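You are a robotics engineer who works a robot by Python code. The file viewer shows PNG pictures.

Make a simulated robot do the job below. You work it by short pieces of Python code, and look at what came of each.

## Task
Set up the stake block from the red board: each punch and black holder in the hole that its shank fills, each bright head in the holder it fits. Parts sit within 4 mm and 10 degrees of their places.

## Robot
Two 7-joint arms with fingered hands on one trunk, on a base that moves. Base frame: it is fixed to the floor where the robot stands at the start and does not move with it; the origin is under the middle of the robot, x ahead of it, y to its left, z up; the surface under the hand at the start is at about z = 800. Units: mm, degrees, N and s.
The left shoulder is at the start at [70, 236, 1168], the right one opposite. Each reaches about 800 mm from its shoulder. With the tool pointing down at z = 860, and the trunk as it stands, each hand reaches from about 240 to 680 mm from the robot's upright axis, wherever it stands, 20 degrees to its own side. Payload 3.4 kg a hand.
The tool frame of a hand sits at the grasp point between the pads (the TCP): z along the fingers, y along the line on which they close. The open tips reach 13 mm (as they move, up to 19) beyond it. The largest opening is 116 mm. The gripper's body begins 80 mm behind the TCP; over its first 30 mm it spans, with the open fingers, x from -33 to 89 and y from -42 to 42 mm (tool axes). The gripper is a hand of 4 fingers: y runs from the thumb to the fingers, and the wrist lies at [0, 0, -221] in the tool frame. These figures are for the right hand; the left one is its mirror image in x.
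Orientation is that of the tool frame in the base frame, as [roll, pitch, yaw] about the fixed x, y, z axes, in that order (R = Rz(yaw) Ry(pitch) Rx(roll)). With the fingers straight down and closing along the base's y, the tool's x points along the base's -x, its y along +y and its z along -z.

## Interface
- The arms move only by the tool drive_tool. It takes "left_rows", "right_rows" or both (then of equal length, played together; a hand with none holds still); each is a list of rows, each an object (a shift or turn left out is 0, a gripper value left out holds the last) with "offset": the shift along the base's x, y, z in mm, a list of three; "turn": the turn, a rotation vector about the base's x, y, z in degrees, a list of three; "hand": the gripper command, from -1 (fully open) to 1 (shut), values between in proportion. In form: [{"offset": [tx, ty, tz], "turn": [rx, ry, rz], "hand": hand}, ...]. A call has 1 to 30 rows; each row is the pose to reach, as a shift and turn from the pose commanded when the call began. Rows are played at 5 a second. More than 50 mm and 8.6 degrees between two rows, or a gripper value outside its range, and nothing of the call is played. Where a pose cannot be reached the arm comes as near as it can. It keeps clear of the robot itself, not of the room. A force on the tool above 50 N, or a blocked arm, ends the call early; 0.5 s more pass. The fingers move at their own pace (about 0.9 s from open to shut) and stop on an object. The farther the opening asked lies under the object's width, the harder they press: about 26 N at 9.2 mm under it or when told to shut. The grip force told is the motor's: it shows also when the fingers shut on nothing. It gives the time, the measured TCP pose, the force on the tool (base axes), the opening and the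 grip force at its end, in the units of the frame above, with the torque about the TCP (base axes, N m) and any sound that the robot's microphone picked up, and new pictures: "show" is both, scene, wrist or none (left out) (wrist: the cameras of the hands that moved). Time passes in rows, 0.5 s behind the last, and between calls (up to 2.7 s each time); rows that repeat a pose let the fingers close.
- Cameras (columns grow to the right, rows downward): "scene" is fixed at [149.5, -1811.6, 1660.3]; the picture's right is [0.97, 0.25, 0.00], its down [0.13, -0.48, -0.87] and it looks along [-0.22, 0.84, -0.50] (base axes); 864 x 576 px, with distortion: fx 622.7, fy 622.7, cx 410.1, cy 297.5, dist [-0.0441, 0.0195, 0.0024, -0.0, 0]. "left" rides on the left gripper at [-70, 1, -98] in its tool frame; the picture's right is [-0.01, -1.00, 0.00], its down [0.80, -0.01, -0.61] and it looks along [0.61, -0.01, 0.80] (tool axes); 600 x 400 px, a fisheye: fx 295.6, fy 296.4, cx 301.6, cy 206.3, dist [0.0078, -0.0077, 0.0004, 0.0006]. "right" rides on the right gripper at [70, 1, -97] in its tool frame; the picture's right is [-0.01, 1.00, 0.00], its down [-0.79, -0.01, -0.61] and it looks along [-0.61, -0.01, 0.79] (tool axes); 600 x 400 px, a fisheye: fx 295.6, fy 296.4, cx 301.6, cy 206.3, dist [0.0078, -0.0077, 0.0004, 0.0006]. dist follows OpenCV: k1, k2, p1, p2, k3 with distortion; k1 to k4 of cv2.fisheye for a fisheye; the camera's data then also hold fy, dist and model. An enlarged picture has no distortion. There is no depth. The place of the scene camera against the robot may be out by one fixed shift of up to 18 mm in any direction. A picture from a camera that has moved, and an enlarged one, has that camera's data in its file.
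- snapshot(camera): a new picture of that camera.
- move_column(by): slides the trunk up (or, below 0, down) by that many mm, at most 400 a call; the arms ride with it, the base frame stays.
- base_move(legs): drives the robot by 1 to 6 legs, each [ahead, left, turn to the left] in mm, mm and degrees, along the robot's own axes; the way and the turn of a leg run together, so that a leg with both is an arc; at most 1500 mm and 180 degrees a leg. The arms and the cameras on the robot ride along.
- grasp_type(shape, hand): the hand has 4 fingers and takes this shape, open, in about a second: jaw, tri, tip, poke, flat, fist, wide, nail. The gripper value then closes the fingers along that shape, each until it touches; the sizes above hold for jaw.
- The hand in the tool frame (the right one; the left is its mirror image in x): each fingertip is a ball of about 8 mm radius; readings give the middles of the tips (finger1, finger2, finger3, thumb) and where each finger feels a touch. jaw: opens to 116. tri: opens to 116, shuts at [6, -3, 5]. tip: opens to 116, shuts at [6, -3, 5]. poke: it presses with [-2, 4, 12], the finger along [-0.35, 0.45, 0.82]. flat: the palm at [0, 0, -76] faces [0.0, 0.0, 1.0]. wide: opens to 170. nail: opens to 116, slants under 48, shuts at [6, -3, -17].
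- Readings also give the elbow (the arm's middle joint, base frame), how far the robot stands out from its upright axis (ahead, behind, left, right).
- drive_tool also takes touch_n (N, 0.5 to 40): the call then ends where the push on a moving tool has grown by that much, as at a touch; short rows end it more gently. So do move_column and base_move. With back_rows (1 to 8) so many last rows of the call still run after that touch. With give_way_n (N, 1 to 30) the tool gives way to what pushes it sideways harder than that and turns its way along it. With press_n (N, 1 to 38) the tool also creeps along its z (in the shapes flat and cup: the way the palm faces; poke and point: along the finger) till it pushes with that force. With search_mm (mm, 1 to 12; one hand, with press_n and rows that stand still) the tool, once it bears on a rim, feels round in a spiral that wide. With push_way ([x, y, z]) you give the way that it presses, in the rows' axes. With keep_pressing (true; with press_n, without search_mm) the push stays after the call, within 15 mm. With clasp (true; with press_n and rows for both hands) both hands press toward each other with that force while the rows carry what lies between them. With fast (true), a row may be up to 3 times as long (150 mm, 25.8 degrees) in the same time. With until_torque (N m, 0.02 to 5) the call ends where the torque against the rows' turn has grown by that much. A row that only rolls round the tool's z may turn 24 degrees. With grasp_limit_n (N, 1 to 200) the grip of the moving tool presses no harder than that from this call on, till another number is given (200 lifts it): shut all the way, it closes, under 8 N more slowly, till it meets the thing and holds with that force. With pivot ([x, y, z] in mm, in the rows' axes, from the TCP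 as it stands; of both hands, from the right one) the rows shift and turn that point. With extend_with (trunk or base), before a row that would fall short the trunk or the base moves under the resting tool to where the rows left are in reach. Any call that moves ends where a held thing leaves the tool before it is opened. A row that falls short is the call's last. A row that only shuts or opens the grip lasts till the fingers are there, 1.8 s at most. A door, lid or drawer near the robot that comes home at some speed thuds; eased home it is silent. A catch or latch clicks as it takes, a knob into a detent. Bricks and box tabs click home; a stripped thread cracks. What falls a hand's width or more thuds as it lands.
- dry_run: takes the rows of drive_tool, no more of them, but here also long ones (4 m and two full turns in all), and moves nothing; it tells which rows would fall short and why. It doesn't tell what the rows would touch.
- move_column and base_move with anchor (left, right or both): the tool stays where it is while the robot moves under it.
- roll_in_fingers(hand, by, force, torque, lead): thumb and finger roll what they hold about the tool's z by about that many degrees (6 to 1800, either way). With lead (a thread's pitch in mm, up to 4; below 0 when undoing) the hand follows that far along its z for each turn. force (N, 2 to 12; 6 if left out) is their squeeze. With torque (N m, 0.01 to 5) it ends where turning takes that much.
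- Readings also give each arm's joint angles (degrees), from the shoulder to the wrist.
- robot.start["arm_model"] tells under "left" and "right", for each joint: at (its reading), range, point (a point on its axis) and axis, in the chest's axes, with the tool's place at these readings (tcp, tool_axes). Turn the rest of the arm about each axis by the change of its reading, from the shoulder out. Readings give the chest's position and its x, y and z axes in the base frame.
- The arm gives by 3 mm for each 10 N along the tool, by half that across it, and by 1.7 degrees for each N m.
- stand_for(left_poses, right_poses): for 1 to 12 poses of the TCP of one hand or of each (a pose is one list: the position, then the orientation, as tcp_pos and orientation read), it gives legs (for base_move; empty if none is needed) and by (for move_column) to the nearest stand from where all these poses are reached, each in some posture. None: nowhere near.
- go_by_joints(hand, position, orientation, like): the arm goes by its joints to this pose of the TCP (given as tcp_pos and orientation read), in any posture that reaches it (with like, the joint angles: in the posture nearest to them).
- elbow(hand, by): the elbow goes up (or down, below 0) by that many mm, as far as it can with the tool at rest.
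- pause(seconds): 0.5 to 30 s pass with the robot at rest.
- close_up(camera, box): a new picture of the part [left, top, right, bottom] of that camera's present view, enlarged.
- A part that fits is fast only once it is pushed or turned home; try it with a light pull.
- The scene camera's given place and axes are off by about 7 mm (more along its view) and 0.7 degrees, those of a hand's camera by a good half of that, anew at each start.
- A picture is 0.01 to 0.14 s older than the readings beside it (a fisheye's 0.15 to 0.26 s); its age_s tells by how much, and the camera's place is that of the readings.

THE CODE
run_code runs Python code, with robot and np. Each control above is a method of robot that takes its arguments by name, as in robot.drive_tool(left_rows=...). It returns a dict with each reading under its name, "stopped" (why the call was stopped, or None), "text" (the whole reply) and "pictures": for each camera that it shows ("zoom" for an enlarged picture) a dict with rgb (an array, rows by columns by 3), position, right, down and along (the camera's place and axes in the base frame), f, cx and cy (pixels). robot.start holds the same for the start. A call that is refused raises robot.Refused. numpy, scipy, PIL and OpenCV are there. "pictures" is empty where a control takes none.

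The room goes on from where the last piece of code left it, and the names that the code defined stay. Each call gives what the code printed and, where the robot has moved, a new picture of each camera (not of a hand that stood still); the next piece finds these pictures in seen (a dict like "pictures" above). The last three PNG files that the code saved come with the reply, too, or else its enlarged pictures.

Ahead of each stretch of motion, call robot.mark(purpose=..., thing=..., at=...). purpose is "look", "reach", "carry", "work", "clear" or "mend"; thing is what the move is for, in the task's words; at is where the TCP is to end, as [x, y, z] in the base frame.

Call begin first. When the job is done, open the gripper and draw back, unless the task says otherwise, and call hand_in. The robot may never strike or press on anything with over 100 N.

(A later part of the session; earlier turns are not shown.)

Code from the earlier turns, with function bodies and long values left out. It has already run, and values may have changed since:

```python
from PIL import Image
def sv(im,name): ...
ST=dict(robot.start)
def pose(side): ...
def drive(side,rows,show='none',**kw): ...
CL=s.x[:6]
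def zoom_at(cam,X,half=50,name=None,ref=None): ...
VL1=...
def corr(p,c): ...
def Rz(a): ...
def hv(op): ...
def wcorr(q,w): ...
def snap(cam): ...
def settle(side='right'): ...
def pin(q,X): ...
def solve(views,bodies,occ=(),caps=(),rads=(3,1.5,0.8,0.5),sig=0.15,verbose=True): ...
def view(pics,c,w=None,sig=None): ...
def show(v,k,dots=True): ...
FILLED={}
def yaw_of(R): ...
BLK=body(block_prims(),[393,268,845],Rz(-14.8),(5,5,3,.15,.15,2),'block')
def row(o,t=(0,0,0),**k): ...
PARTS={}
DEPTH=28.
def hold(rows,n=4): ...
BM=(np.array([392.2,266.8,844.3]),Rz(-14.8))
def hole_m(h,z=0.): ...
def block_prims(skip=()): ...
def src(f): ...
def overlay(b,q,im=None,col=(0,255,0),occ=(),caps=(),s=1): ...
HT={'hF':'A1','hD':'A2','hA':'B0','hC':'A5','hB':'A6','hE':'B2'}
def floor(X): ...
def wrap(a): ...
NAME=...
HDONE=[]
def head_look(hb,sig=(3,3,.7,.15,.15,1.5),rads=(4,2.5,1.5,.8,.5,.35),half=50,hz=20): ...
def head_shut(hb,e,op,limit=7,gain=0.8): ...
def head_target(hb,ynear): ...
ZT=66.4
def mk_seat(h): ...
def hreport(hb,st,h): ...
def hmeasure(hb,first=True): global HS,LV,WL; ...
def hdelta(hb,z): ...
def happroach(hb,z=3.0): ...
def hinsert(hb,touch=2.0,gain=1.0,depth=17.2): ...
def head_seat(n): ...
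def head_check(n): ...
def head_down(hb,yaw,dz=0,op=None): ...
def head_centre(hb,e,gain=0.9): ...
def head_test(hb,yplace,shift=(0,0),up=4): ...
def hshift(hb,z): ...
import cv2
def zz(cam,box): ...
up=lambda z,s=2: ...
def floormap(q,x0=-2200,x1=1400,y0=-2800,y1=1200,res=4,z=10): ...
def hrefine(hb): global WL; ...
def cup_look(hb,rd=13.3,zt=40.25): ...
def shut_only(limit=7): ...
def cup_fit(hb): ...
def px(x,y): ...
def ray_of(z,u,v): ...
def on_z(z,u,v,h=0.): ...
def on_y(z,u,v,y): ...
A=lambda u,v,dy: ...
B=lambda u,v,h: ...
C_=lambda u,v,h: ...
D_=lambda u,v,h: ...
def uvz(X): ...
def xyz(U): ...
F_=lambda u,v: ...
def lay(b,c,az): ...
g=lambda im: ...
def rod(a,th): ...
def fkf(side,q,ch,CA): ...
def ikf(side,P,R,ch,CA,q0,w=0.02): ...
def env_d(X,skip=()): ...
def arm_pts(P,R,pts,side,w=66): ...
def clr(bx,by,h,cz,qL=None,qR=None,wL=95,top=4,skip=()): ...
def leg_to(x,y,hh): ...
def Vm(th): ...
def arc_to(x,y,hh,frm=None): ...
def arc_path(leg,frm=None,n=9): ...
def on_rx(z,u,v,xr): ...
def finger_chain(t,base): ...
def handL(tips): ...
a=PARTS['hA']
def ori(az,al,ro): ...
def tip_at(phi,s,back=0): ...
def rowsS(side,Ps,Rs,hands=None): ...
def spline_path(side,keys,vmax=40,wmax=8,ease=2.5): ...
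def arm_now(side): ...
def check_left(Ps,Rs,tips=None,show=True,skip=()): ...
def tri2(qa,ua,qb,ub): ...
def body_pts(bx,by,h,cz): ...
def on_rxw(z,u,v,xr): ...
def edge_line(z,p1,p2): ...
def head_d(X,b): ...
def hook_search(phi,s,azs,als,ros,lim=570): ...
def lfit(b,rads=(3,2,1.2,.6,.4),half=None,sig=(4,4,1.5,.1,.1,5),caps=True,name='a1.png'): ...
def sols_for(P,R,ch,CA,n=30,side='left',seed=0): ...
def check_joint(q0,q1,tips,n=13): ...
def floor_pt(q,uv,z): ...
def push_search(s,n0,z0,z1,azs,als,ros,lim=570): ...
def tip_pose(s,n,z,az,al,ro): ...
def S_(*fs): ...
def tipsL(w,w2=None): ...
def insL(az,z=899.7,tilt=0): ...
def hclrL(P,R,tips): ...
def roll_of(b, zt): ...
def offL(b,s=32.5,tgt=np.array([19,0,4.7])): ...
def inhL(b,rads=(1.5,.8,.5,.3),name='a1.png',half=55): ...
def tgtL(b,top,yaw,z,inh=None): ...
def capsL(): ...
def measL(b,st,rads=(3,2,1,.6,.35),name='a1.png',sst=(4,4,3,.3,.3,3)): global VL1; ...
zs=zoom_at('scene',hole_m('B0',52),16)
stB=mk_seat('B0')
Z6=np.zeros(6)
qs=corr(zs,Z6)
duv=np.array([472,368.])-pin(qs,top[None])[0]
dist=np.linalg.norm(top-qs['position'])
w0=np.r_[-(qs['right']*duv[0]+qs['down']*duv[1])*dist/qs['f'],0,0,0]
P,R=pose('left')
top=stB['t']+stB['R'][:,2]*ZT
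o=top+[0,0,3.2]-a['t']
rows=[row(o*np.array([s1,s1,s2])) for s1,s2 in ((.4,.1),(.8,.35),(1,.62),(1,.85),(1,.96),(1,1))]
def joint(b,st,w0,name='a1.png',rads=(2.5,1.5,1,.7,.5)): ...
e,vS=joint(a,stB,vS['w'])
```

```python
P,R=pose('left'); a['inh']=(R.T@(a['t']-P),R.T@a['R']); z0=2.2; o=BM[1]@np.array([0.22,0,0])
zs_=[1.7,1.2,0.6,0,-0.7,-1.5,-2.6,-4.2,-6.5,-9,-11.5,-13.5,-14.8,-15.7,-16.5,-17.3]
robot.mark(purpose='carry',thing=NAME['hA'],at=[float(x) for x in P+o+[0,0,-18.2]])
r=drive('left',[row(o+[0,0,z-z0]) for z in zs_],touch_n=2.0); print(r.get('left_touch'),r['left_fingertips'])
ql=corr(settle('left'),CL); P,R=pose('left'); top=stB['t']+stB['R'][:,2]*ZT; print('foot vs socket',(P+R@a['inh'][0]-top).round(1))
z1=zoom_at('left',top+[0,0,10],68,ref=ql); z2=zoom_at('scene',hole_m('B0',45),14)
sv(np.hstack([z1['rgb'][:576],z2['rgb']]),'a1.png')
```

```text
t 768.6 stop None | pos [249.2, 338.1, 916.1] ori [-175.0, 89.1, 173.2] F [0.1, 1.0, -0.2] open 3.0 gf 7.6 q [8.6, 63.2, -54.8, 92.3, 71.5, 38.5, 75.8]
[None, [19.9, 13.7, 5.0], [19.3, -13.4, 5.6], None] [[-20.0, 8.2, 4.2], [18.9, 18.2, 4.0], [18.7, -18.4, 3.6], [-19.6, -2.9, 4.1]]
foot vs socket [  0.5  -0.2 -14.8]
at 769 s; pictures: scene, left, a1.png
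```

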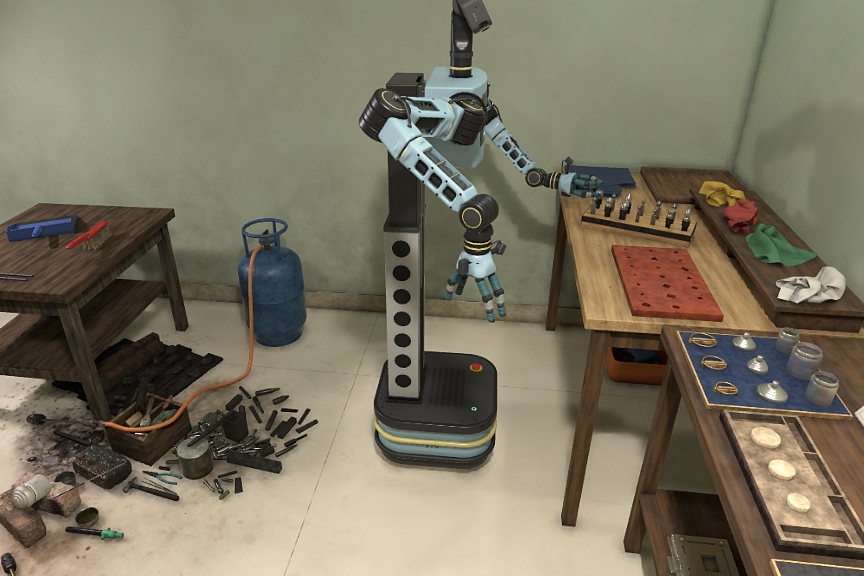

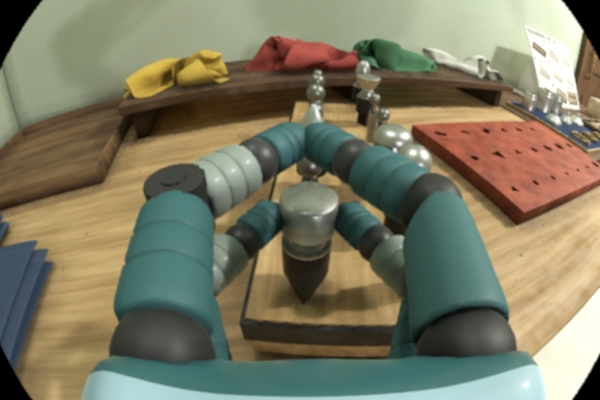

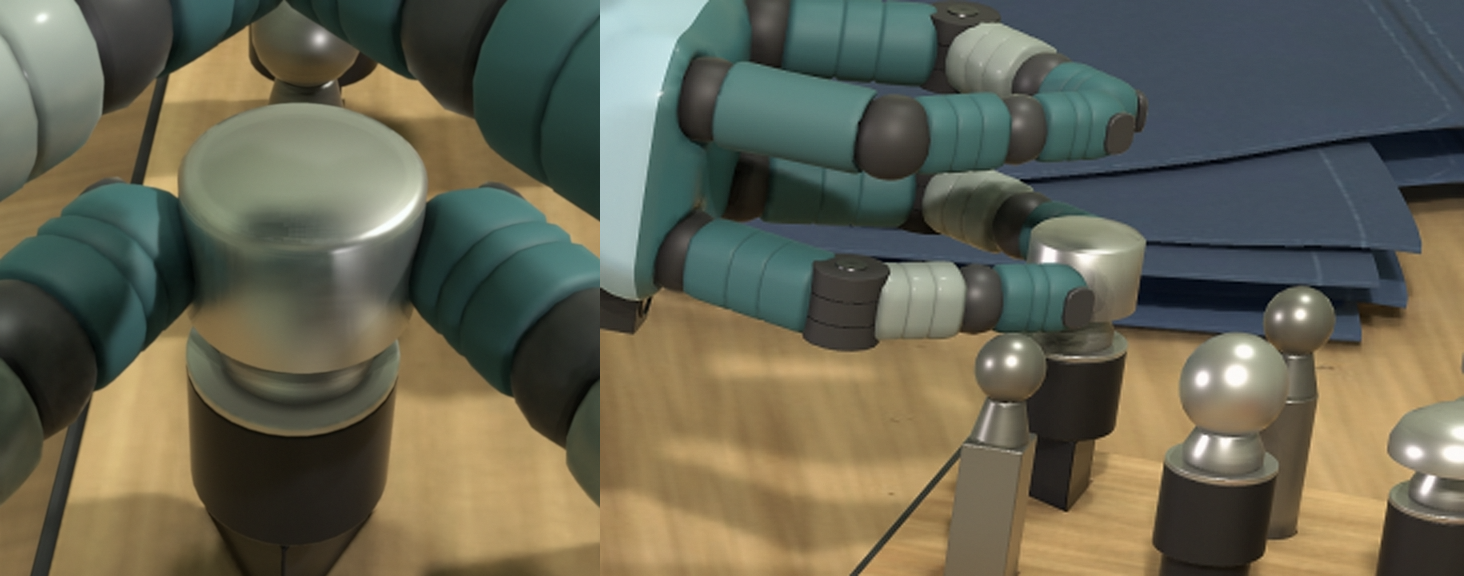

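```python
r=drive('left',[row([0,0,-z]) for z in (.5,1,1.5,2,2.5)],touch_n=2.0); print(r.get('left_touch'),r['left_fingertips'])
def seat_side(b,st,w,name='a1.png'):
    zs=zoom_at('scene',hole_m('B0',45),14); vS=view([zs],Z6,w,None); cp=capsL(); q=wcorr(corr(zs,Z6),np.array(w,float)); top=st['t']+st['R'][:,2]*ZT; dv=top-q['position']; dv/=np.linalg.norm(dv)
    c=top-dv*65-q['right']*14.3+q['down']*7.4; cp=cp+[(c,c-[0,0,40],8.6)]
    b['t']=top-[0,0,16]; b['zmin']=16.; b['sig']=np.array([1,.05,2,.05,1.5,.01]); b['piv']=16; solve([vS],[b],occ=[st],caps=cp,rads=(2,1.2,.7,.5))
    print('collar over holder top',(b['t']+b['R'][:,2]*16-top).round(2),'tilt',np.degrees(b['R'][:2,2]).round(1))
    sv(np.array(Image.fromarray(show(vS,0)).resize((1728,1152),Image.LANCZOS)),name)
seat_side(a,stB,vS['w'])
```

```text
t 769.9 stop stopped in row 4 (left hand): the force on the tool changed by as much as was asked; the commanded pose now lies on the row's line, as far along as the tool got | pos [249.0, 338.1, 915.9] ori [-175.5, 89.1, 172.6] F [0.1, 1.1, 1.1] open 3.0 gf 7.4 q [8.6, 63.2, -54.8, 92.3, 71.4, 38.5, 75.9]
[None, [19.2, 13.0, 4.8], [18.5, -13.0, 6.1], None] [[-20.0, 8.2, 4.2], [18.9, 18.2, 4.0], [18.7, -18.4, 3.6], [-19.6, -2.9, 4.1]]
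v0/part n72 med0.06 in100%
collar over holder top [ 0.42  0.01 -0.3 ] tilt [-0.6  0.1]
at 770 s; pictures: scene, a1.png
```

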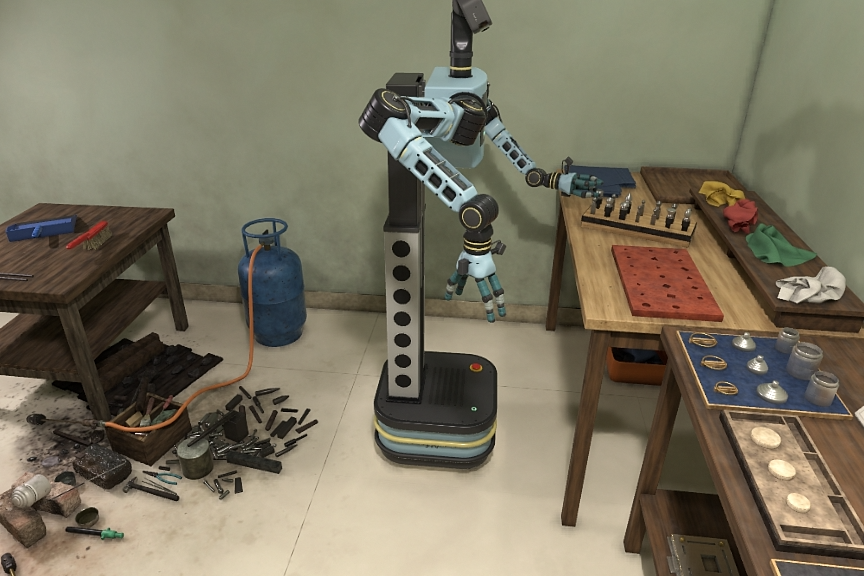

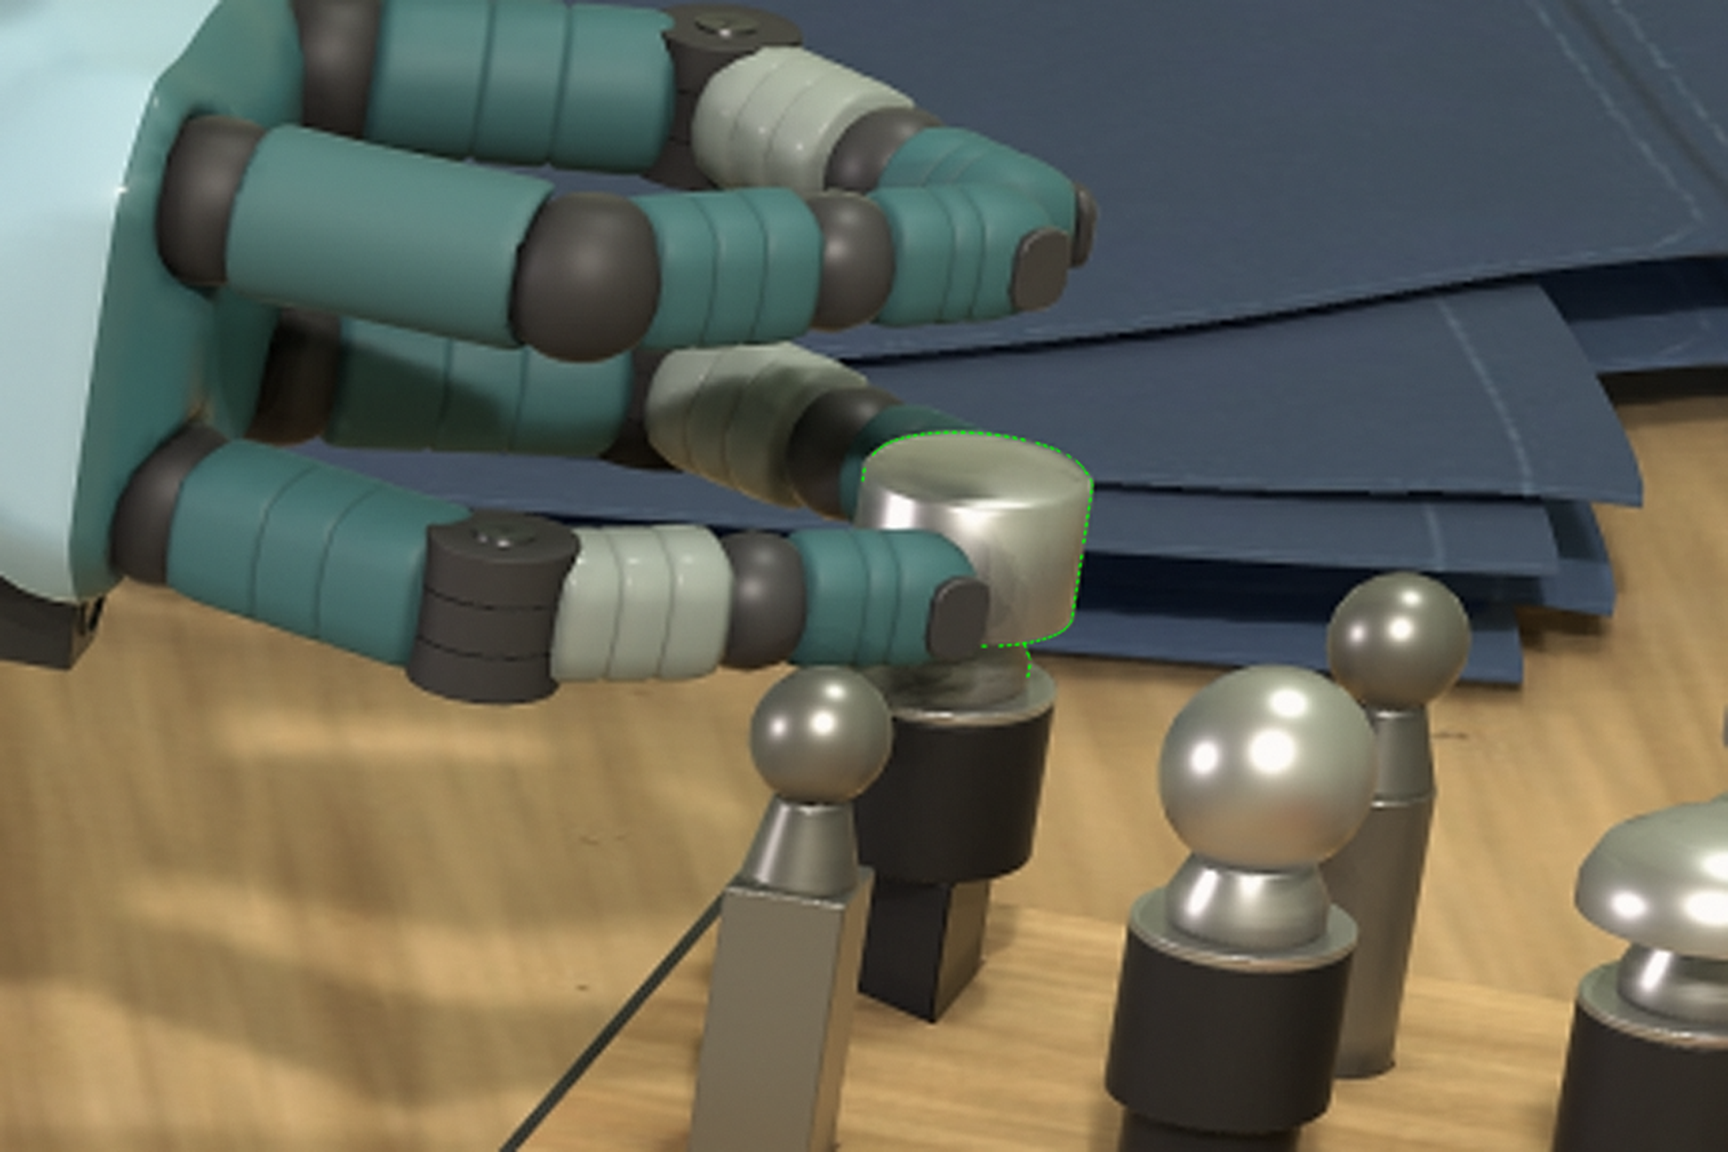

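```python
settle('left'); P,R=pose('left'); bk=-R[:,2].copy(); bk[2]=0
keys=[(P+bk*28+[0,0,10],R),(P+bk*90+[0,0,60],R),(P+bk*140+[0,0,110],R)]
Ps,Rs=spline_path('left',keys,vmax=32,wmax=4,ease=3)
dist=np.linalg.norm(Ps-P,axis=1); ops=np.interp(dist,[50,140],[40,116])
print([(round(d_),round(o_),hclrL(p,r_,tipsL(o_/2+8,o_/2+8))[0][0]) for d_,o_,p,r_ in zip(dist,ops,Ps,Rs)], hclrL(P,R,tipsL(28,28)))
rows=rowsS('left',Ps,Rs,[hv(o_) for o_ in ops]); d_=robot.dry_run(left_rows=rows)['text']; print(len(rows),d_[:80])
if 'every row is in reach' in d_:
    robot.mark(purpose='clear',thing=NAME['hA'],at=[float(x) for x in Ps[-1]])
    r=drive('left',[row([0,0,0],hand=hv(40))]); print(r['left_fingertips'],r.get('left_touch'))
    if min(abs(t[1]) for t in r['left_fingertips'][1:3])>24.5:
        r=drive('left',hold(rows,1)); print(r['left_fingertips'])
    zs=zoom_at('scene',hole_m('A3',20)*.5+hole_m('B3',20)*.5,48); sv(np.array(Image.fromarray(zs['rgb']).resize((1728,1152),Image.LANCZOS)),'a1.png')
```

```text
[(7, 40, 13.3), (24, 40, 22.8), (49, 40, 43.0), (76, 62, 62.2), (102, 84, 86.1), (129, 107, 112.3), (155, 116, 137.5), (171, 116, 153.7), (178, 116, 160.9)] [(11.0, [-150.0, 31.0]), (12.6, [-150.0, -31.0])]
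9 every row is in reach
left fingertips at the last pose, as now bent (base frame)
t 770.9 stop None | pos [247.6, 335.8, 915.6] ori [-174.9, 89.0, 173.2] F [-0.1, 0.7, -0.3] open 39.7 gf 0.1 q [8.5, 63.2, -54.7, 92.4, 71.5, 38.5, 75.7]
[[-18.9, 27.2, 5.0], [19.6, 27.8, 4.8], [19.1, -28.1, 5.3], [-19.6, -28.6, 4.9]] None
t 773.1 stop None | pos [111.5, 364.6, 1025.7] ori [-173.0, 89.1, 175.2] F [0.1, 0.1, 0.2] open 114.7 gf 0.1 q [-8.7, 105.5, -59.6, 125.6, 85.8, 66.0, 73.7]
[[-18.6, 65.8, 4.1], [19.3, 65.9, 4.3], [19.0, -66.4, 4.1], [-19.0, -67.0, 4.1]]
at 773 s; pictures: scene, left, a1.png
```

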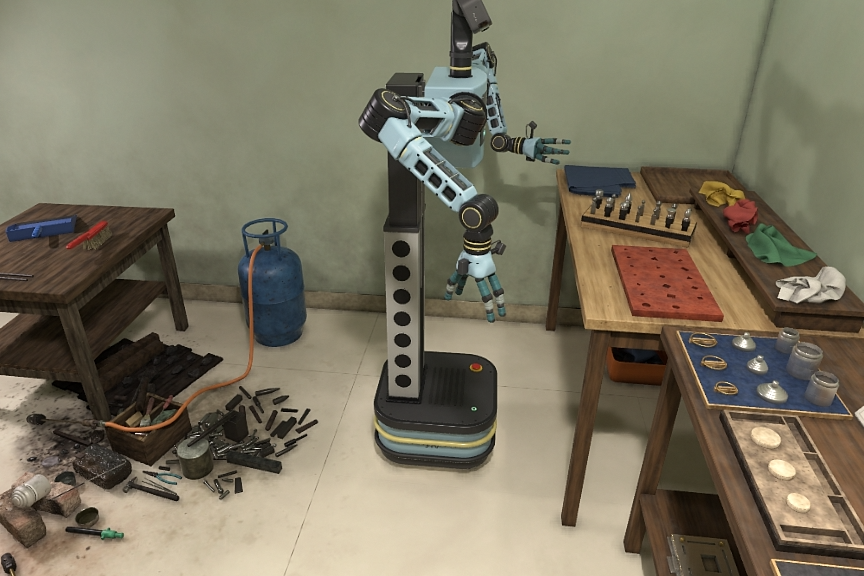

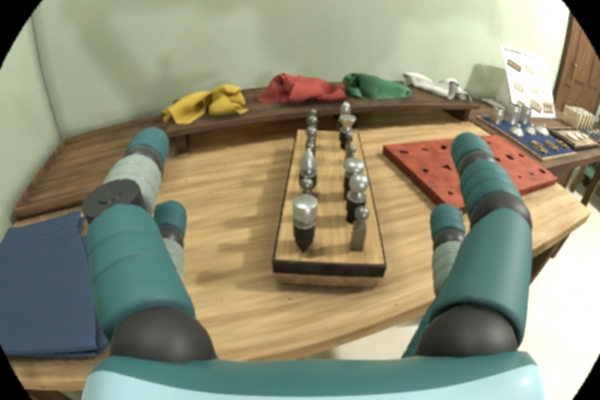

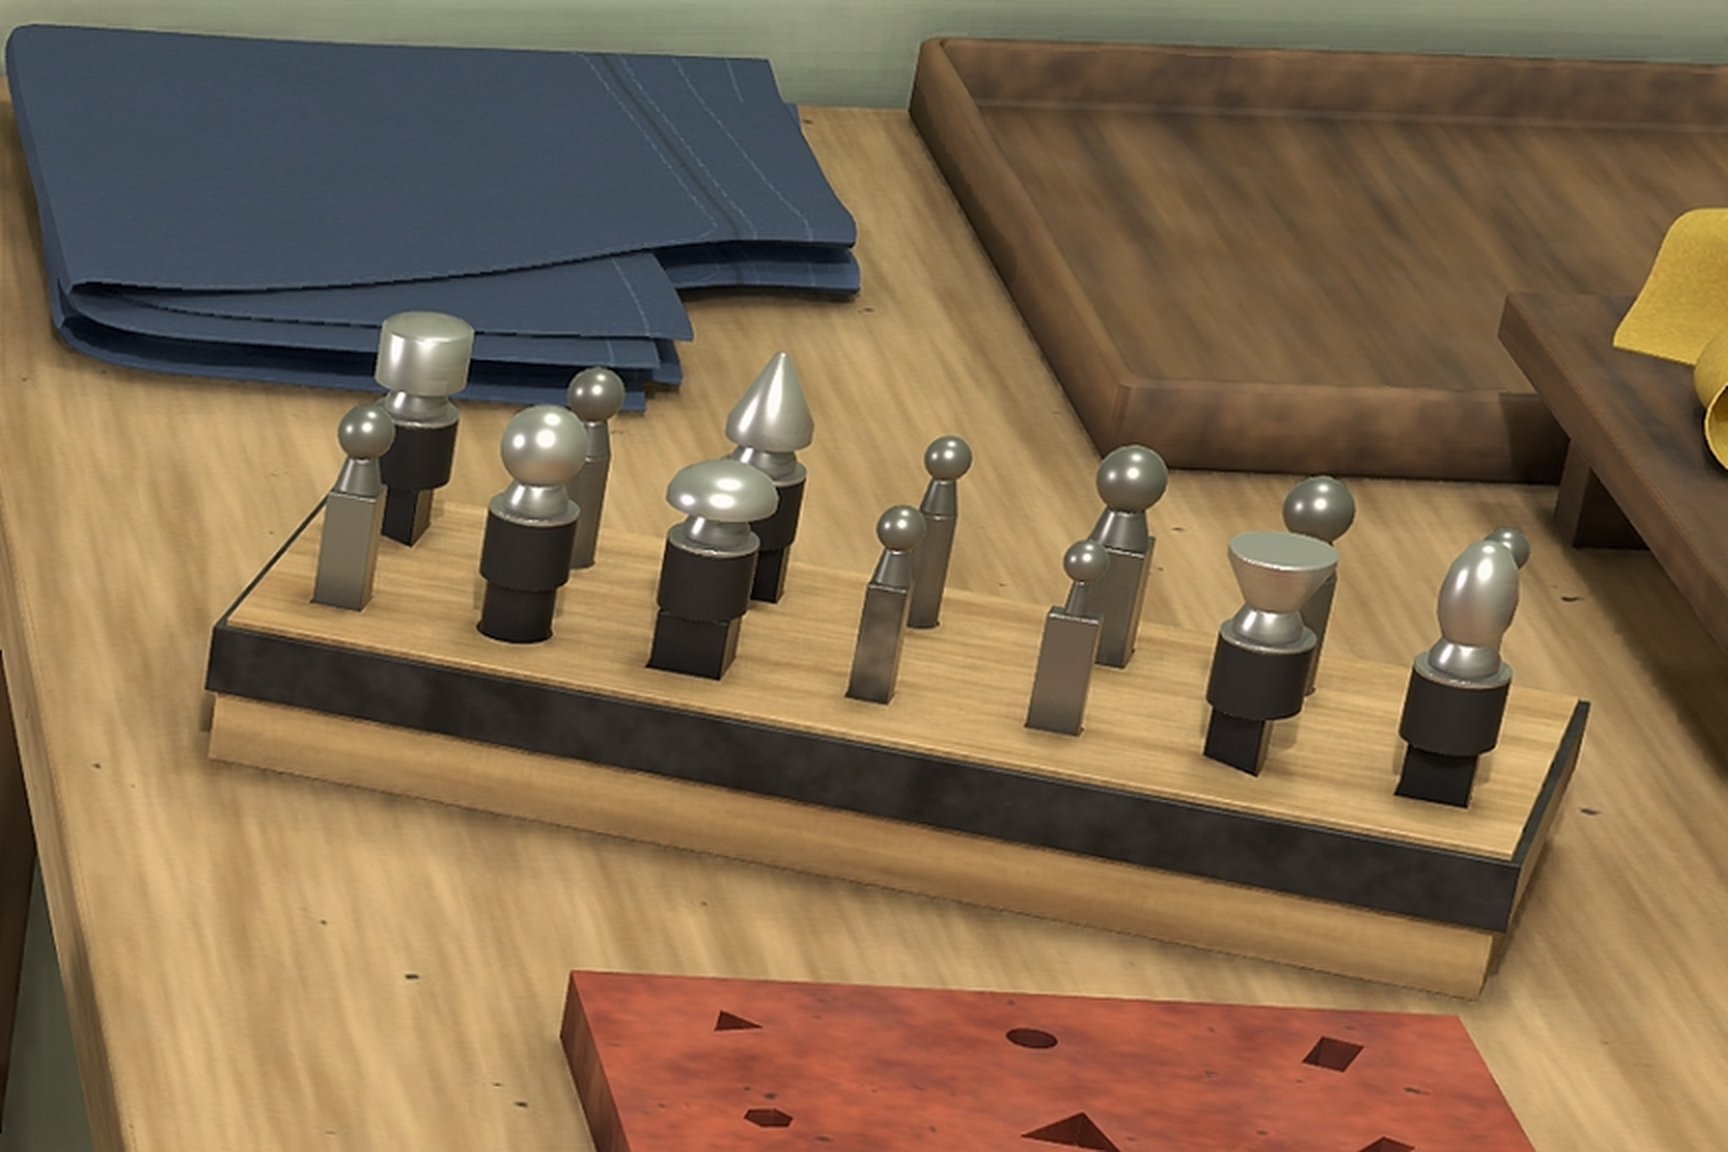

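```python
p0=robot.start['pictures']['scene']['rgb']; p1=snap('scene')['rgb']
crop=lambda im:np.array(Image.fromarray(im[150:440,540:864]).resize((972,870),Image.LANCZOS))
sv(np.hstack([crop(p0),crop(p1)]),'a1.png')
d=np.abs(cv2.GaussianBlur(p0.astype(float),(0,0),1.2)/p0.mean()-cv2.GaussianBlur(p1.astype(float),(0,0),1.2)/p1.mean()).max(2)
sv(np.hstack([p0,np.repeat(np.clip(d*400,0,255).astype(np.uint8)[...,None],3,2)]),'a2.png')
seat_side(a,stB,vS['w'],name='a3.png'); HDONE.append('hA') if 'hA' not in HDONE else None
```

```text
v0/part n110 med0.11 in100%
collar over holder top [ 0.15  0.02 -0.21] tilt [-0.4  0.1]
at 773 s; pictures: a1.png, a2.png, a3.png
```

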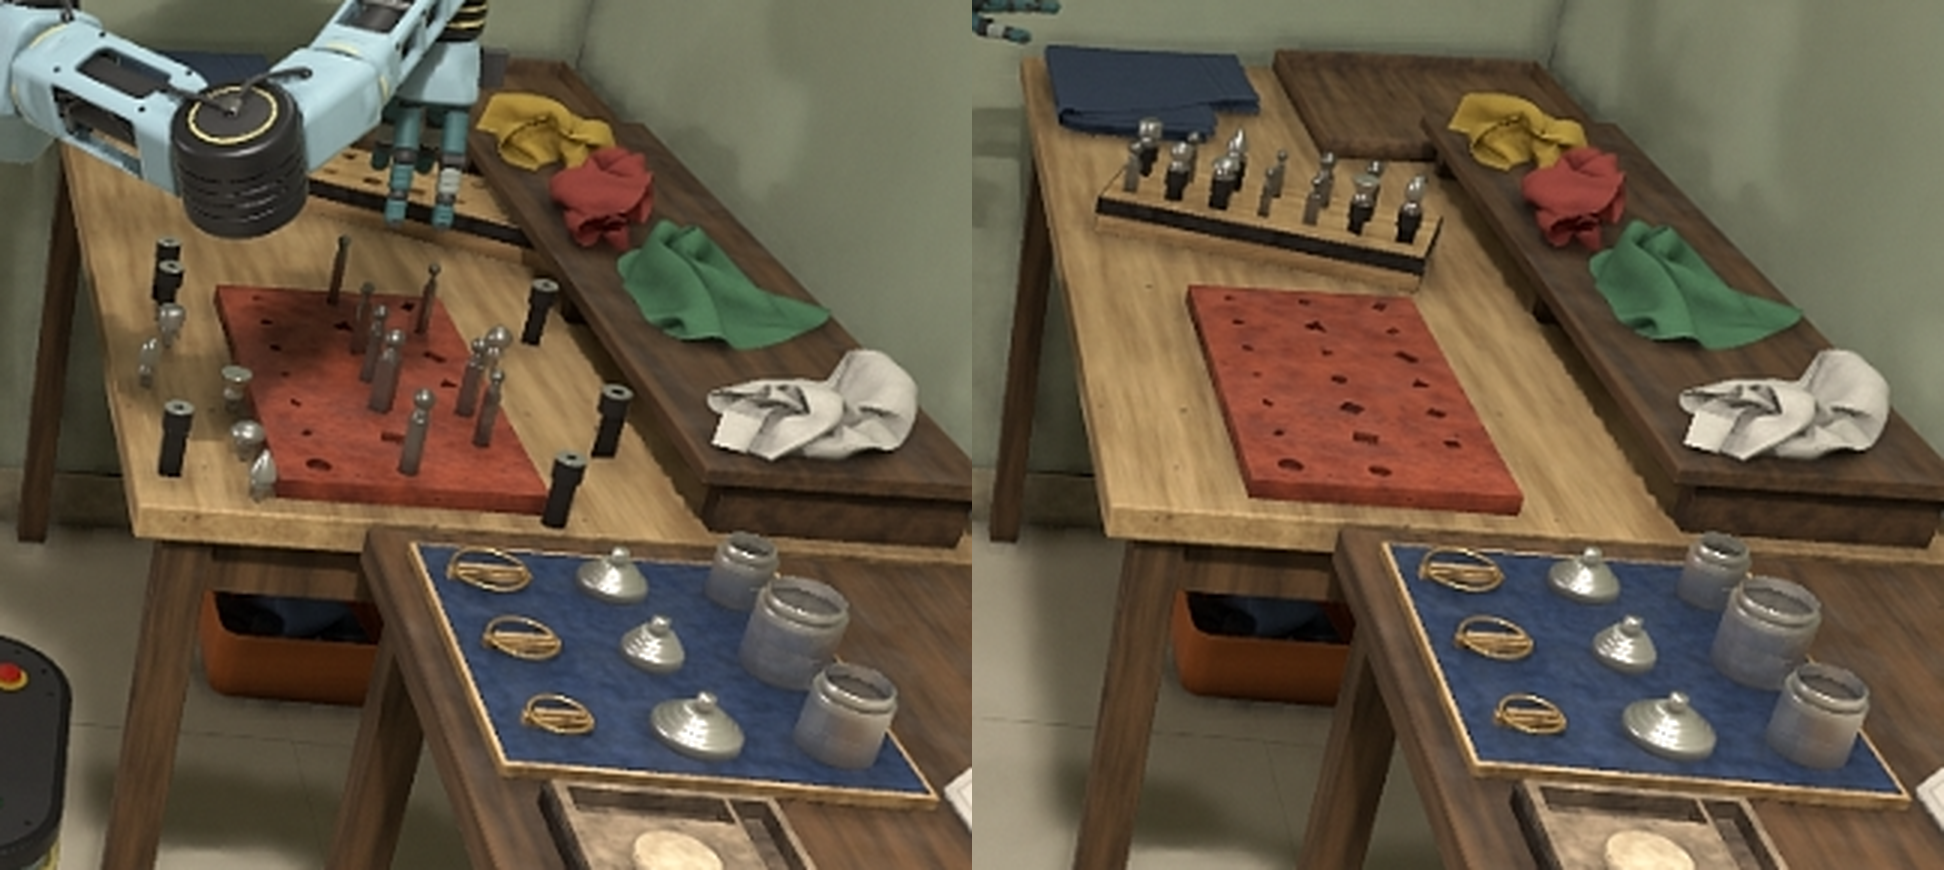

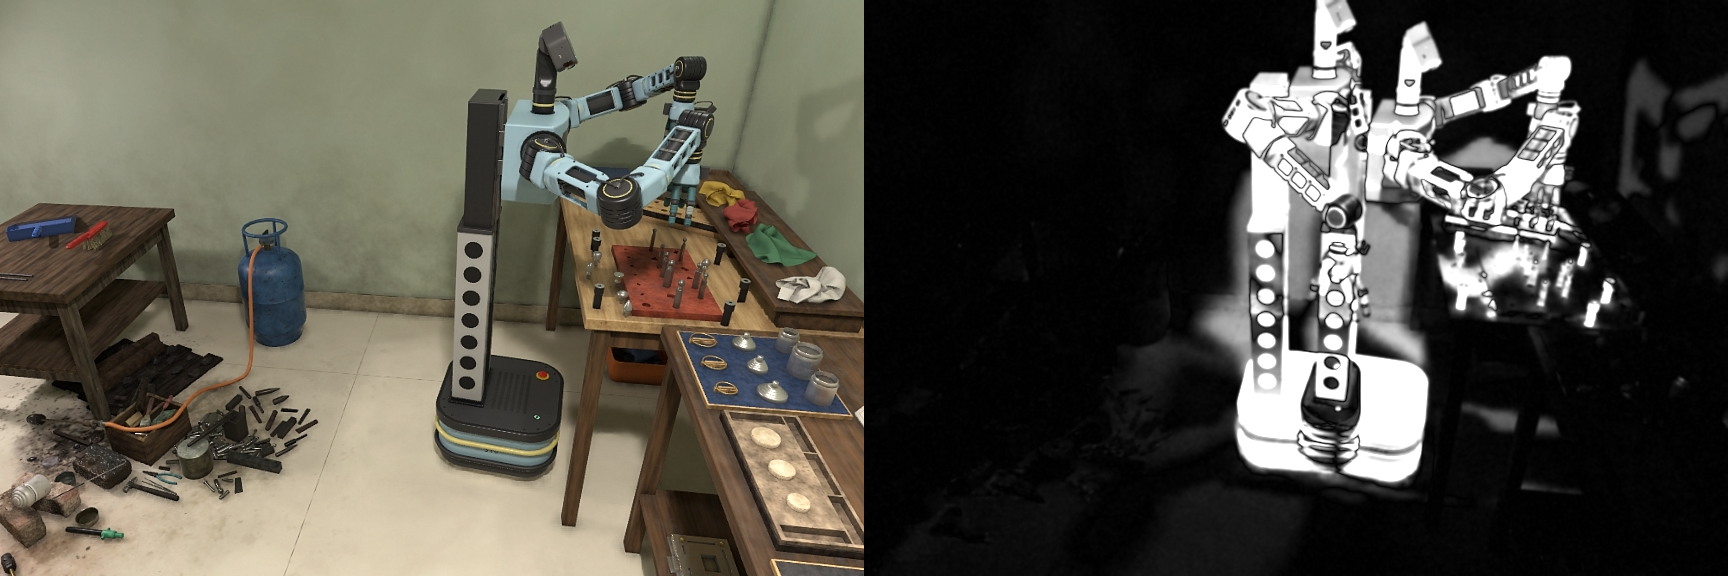

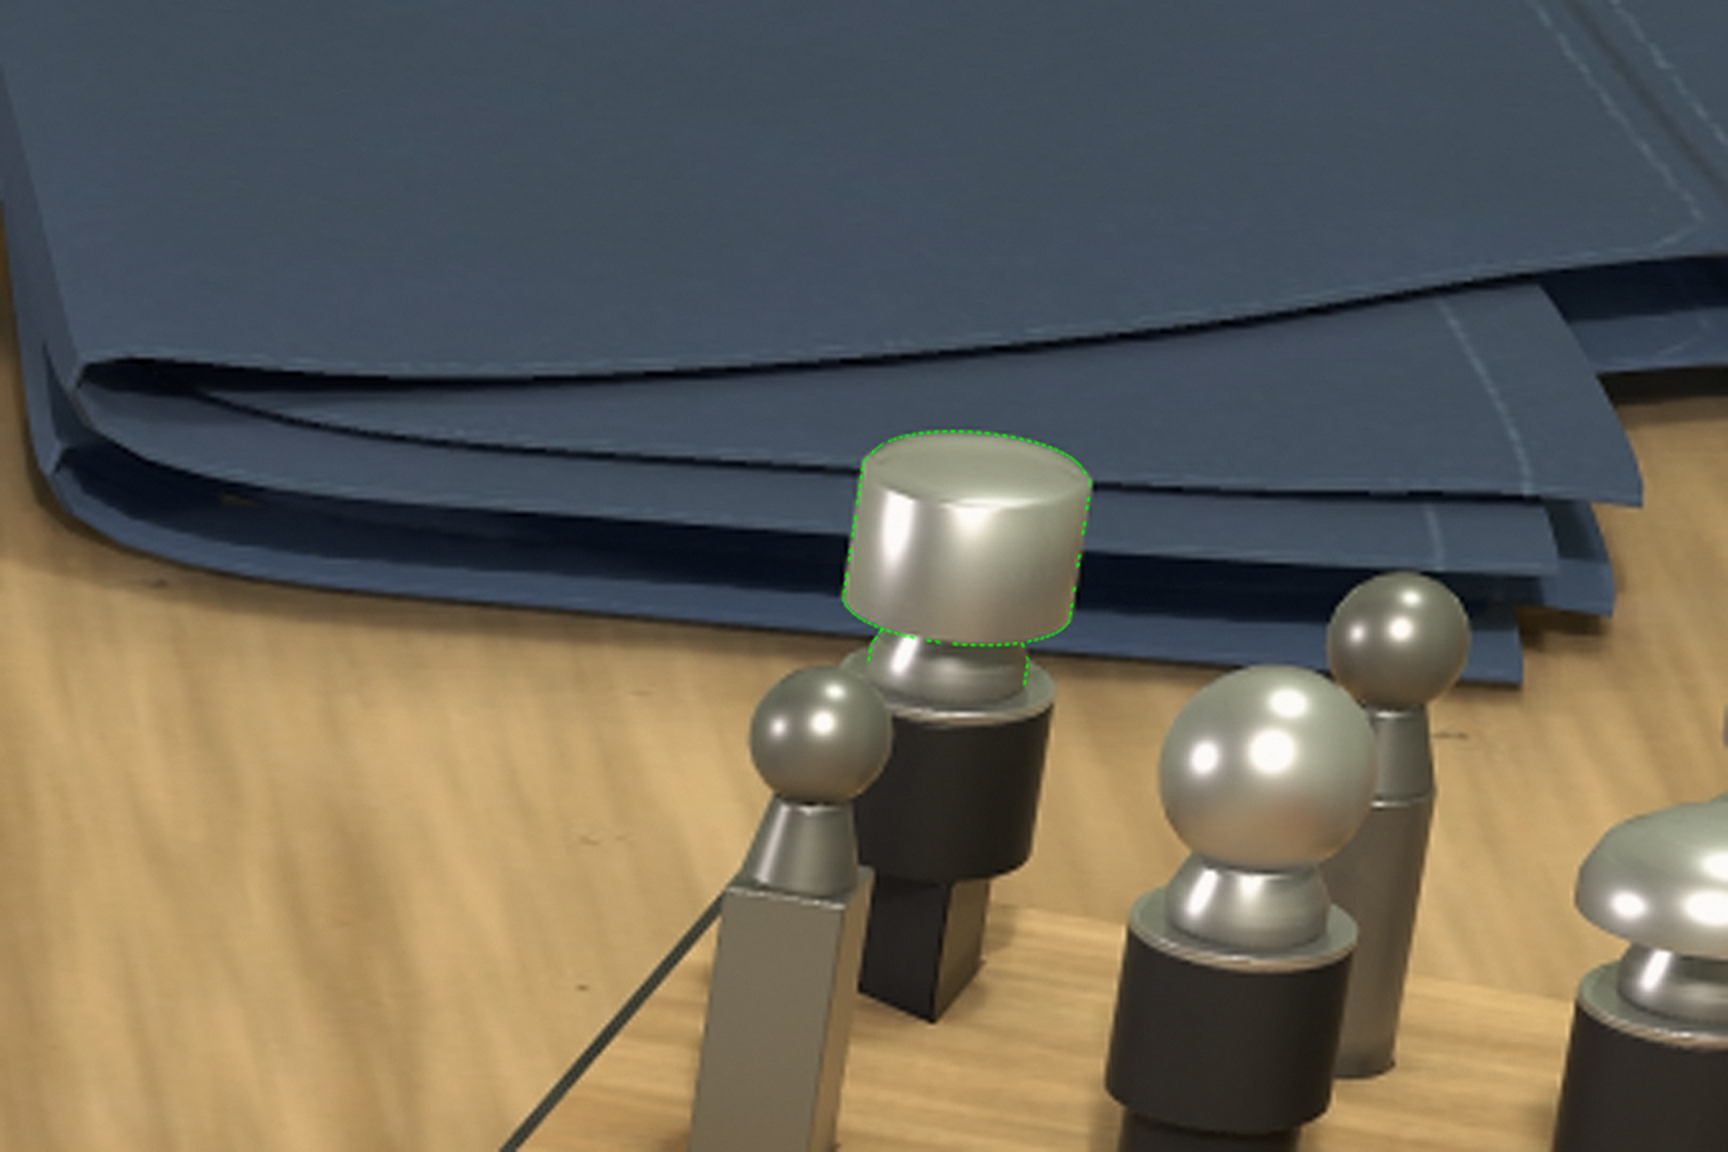

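```python
import copy
BLK['t'],BLK['R']=BM[0].copy(),BM[1].copy(); BLK['prims']=block_prims(); BLK['sig']=np.full(6,.01)
bodies={}
for h_,n_ in FILLED.items():
    b=dict(PARTS[n_]); b['t']=hole_m(h_,-DEPTH); b['R']=Rz(yaw_of(b['R'])); b['zmin']=DEPTH+1.; b['name']=n_; bodies[n_]=(h_,b,b['t'].copy())
for n_ in HT:
    b=dict(PARTS[n_]); b['t']=hole_m(HT[n_],22.4); b['R']=Rz(yaw_of(b['R'])); b['zmin']=16.; b['name']=n_; bodies[n_]=(HT[n_],b,b['t'].copy())
allb=[x[1] for x in bodies.values()]
pics=[zoom_at('scene',BM[0]+BM[1]@np.array([x,0,18.]),24) for x in(-125,0,125)]
w=vS['w'].copy(); w[2]-=4.0; w[1]+=1.4
vA=view(pics,Z6,w,(5,2,5,.01,.01,.01)); solve([vA],[BLK],occ=allb,rads=(5,3,2,1,.6)); print(vA['w'].round(1)); vA['sig']=None
for n_,(h_,b,t0_) in bodies.items():
    b['sig']=np.array([1.5,.05,4,.05,3,.01]); b['piv']=14 if n_[0]!='h' else 16
    try:
        solve([vA],[b],occ=[BLK]+[o for o in allb if o is not b],rads=(4,2.5,1.5,.8,.5),verbose=False)
        n=sum(len(m[3]) for m in vA['M']); print(n_,h_,'n',n,'dx,dz',(b['t']+b['R'][:,2]*b['piv']-t0_-[0,0,b['piv']])[[0,2]].round(1),'tilt',round(np.degrees(np.arccos(b['R'][2,2])),1))
    except Exception as ex: print(n_,'no fit',ex)
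ims=[]
for q_ in vA['q']:
    im=q_['rgb'].copy()
    for b in allb: im=overlay(b,q_,im,occ=[BLK]+[o for o in allb if o is not b])
    ims.append(im)
sv(np.vstack([np.hstack(ims[:2]),np.hstack([ims[2],pics[2]['rgb']])]),'a1.png')
```

```text
v0/block n46 med0.11 in93%
[-12.3 -15.    5.8   0.    0.   -0. ]
H4 A1 n 60 dx,dz [-0.5 -0.9] tilt 0.6
H6 A5 n 50 dx,dz [0.8 1.1] tilt 0.6
H5 B0 n 40 dx,dz [-0.4 -1.5] tilt 1.1
H3 A2 n 65 dx,dz [ 0.4 -0.2] tilt 0.7
P6 A4 n 78 dx,dz [0.3 1.5] tilt 0.5
P8 A3 n 78 dx,dz [0.2 1. ] tilt 0.5
P1 B3 n 58 dx,dz [0.5 0.8] tilt 0.6
P4 B4 n 55 dx,dz [1.  1.2] tilt 0.8
P7 A0 n 89 dx,dz [-1.  -0.5] tilt 0.4
P5 B5 n 53 dx,dz [1.4 1.6] tilt 0.7
P3 B1 n 51 dx,dz [-0. -0.] tilt 0.6
P2 B6 n 11 dx,dz [-0.5 -2. ] tilt 2.1
H1 A6 n 55 dx,dz [1.3 1.3] tilt 0.0
H2 B2 n 37 dx,dz [ 0.2 -0.4] tilt 0.9
hF A1 n 90 dx,dz [-0.9 -0.7] tilt 0.9
hD A2 n 110 dx,dz [0.1 0.2] tilt 0.6
hA B0 n 116 dx,dz [-1.5 -1.4] tilt 0.2
hC A5 n 85 dx,dz [-0.2  1.6] tilt 1.1
hB A6 n 90 dx,dz [1.  1.9] tilt 0.7
hE B2 n 108 dx,dz [-0.5  0.1] tilt 0.6
at 773 s; pictures: a1.png
```

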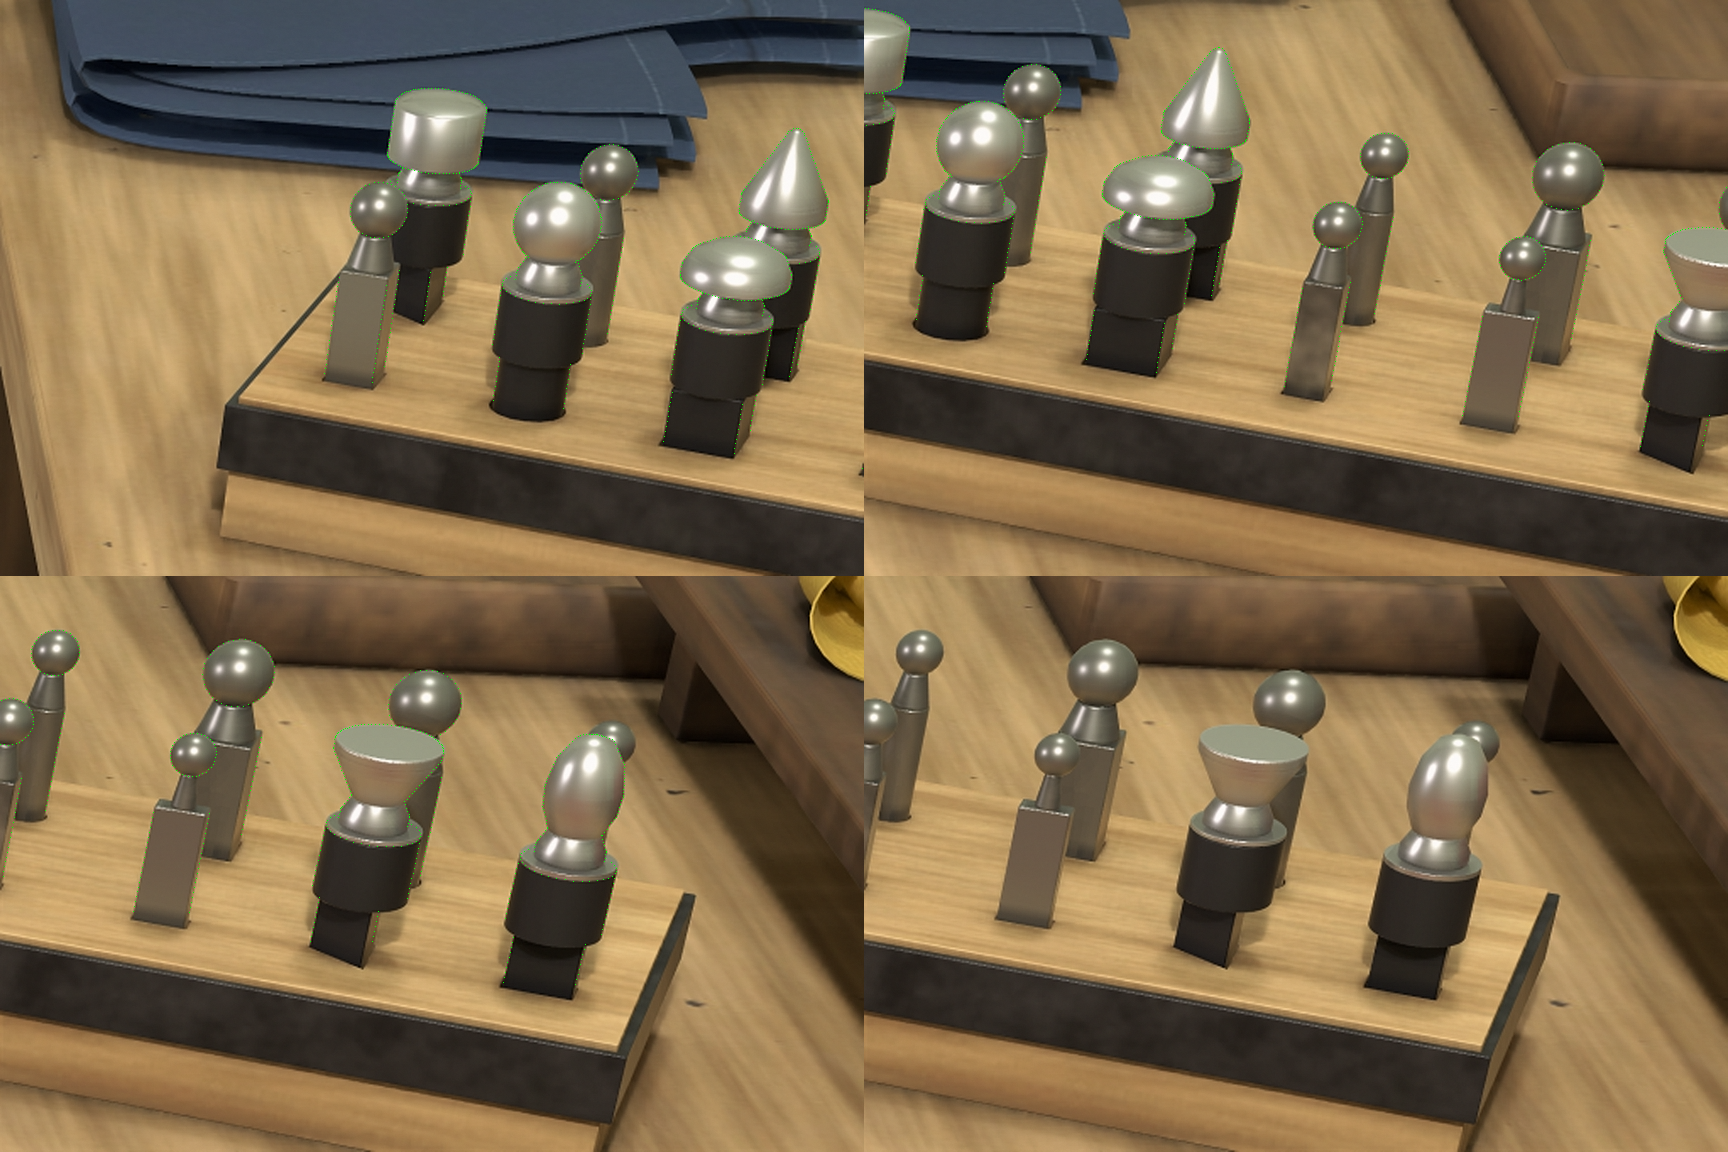

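```python
h_,b,t0_=bodies['P2']; b['t']=t0_+[1.5,0,2.0]; b['R']=Rz(yaw_of(b['R'])); b['sig']=np.array([1.5,.05,2,.05,.3,.01])
z=zoom_at('scene',t0_+[0,0,75],12); v2=view([z],Z6,vA['w']); solve([v2],[b],occ=[o for o in allb if o is not b],rads=(1.5,1,.6))
print('P2 dx,dz',(b['t']-t0_)[[0,2]].round(1),'(neighbours: 1.0..1.4, 1.3..1.9, the camera\'s roll)')
zl=zoom_at('left',hole_m('B4',35),34,ref=corr(snap('left'),CL))
sv(np.hstack([show(v2,0),zl['rgb'][:576]]),'a1.png')
print(ST['left_opening'],ST['right_opening'],ST['left_tcp_pos'],ST['right_tcp_pos'])
```

```text
v0/P2 n16 med0.05 in100%
P2 dx,dz [0.4 2. ] (neighbours: 1.0..1.4, 1.3..1.9, the camera's roll)
114.7 116.2 [111.5, 364.6, 1025.7] [-28.3, -585.1, 932.7]
at 773 s; pictures: a1.png
```

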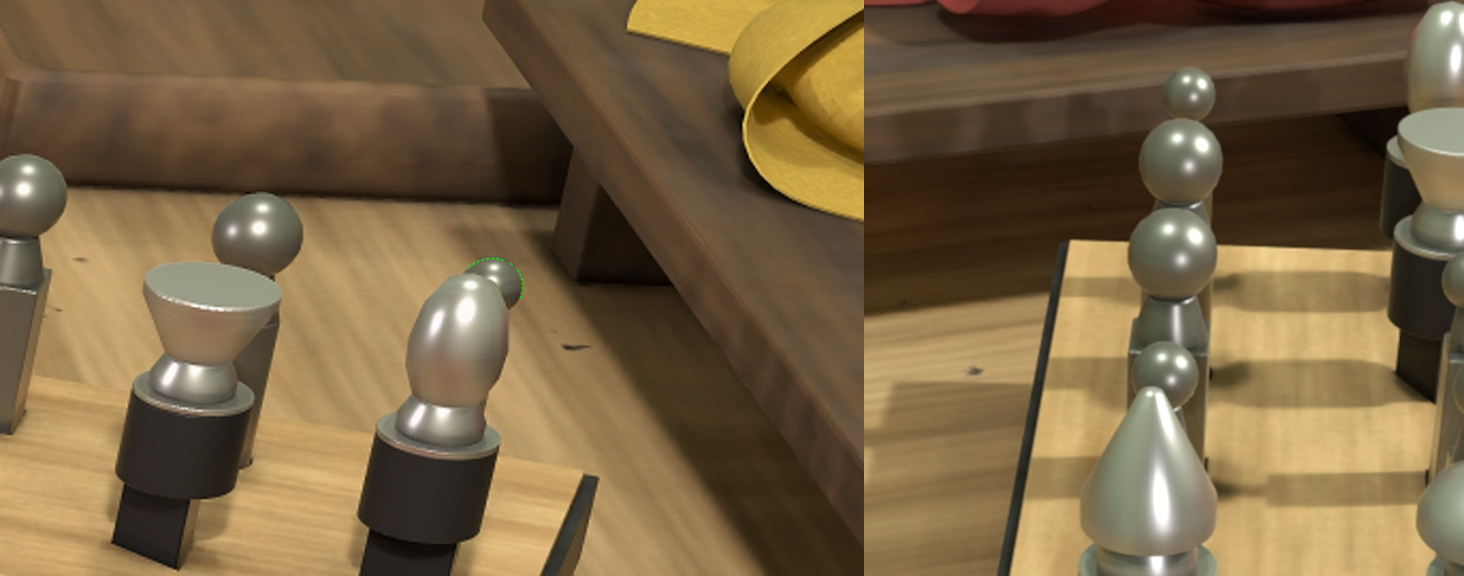

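Request:
hand_in()

```text
Handed in.
```

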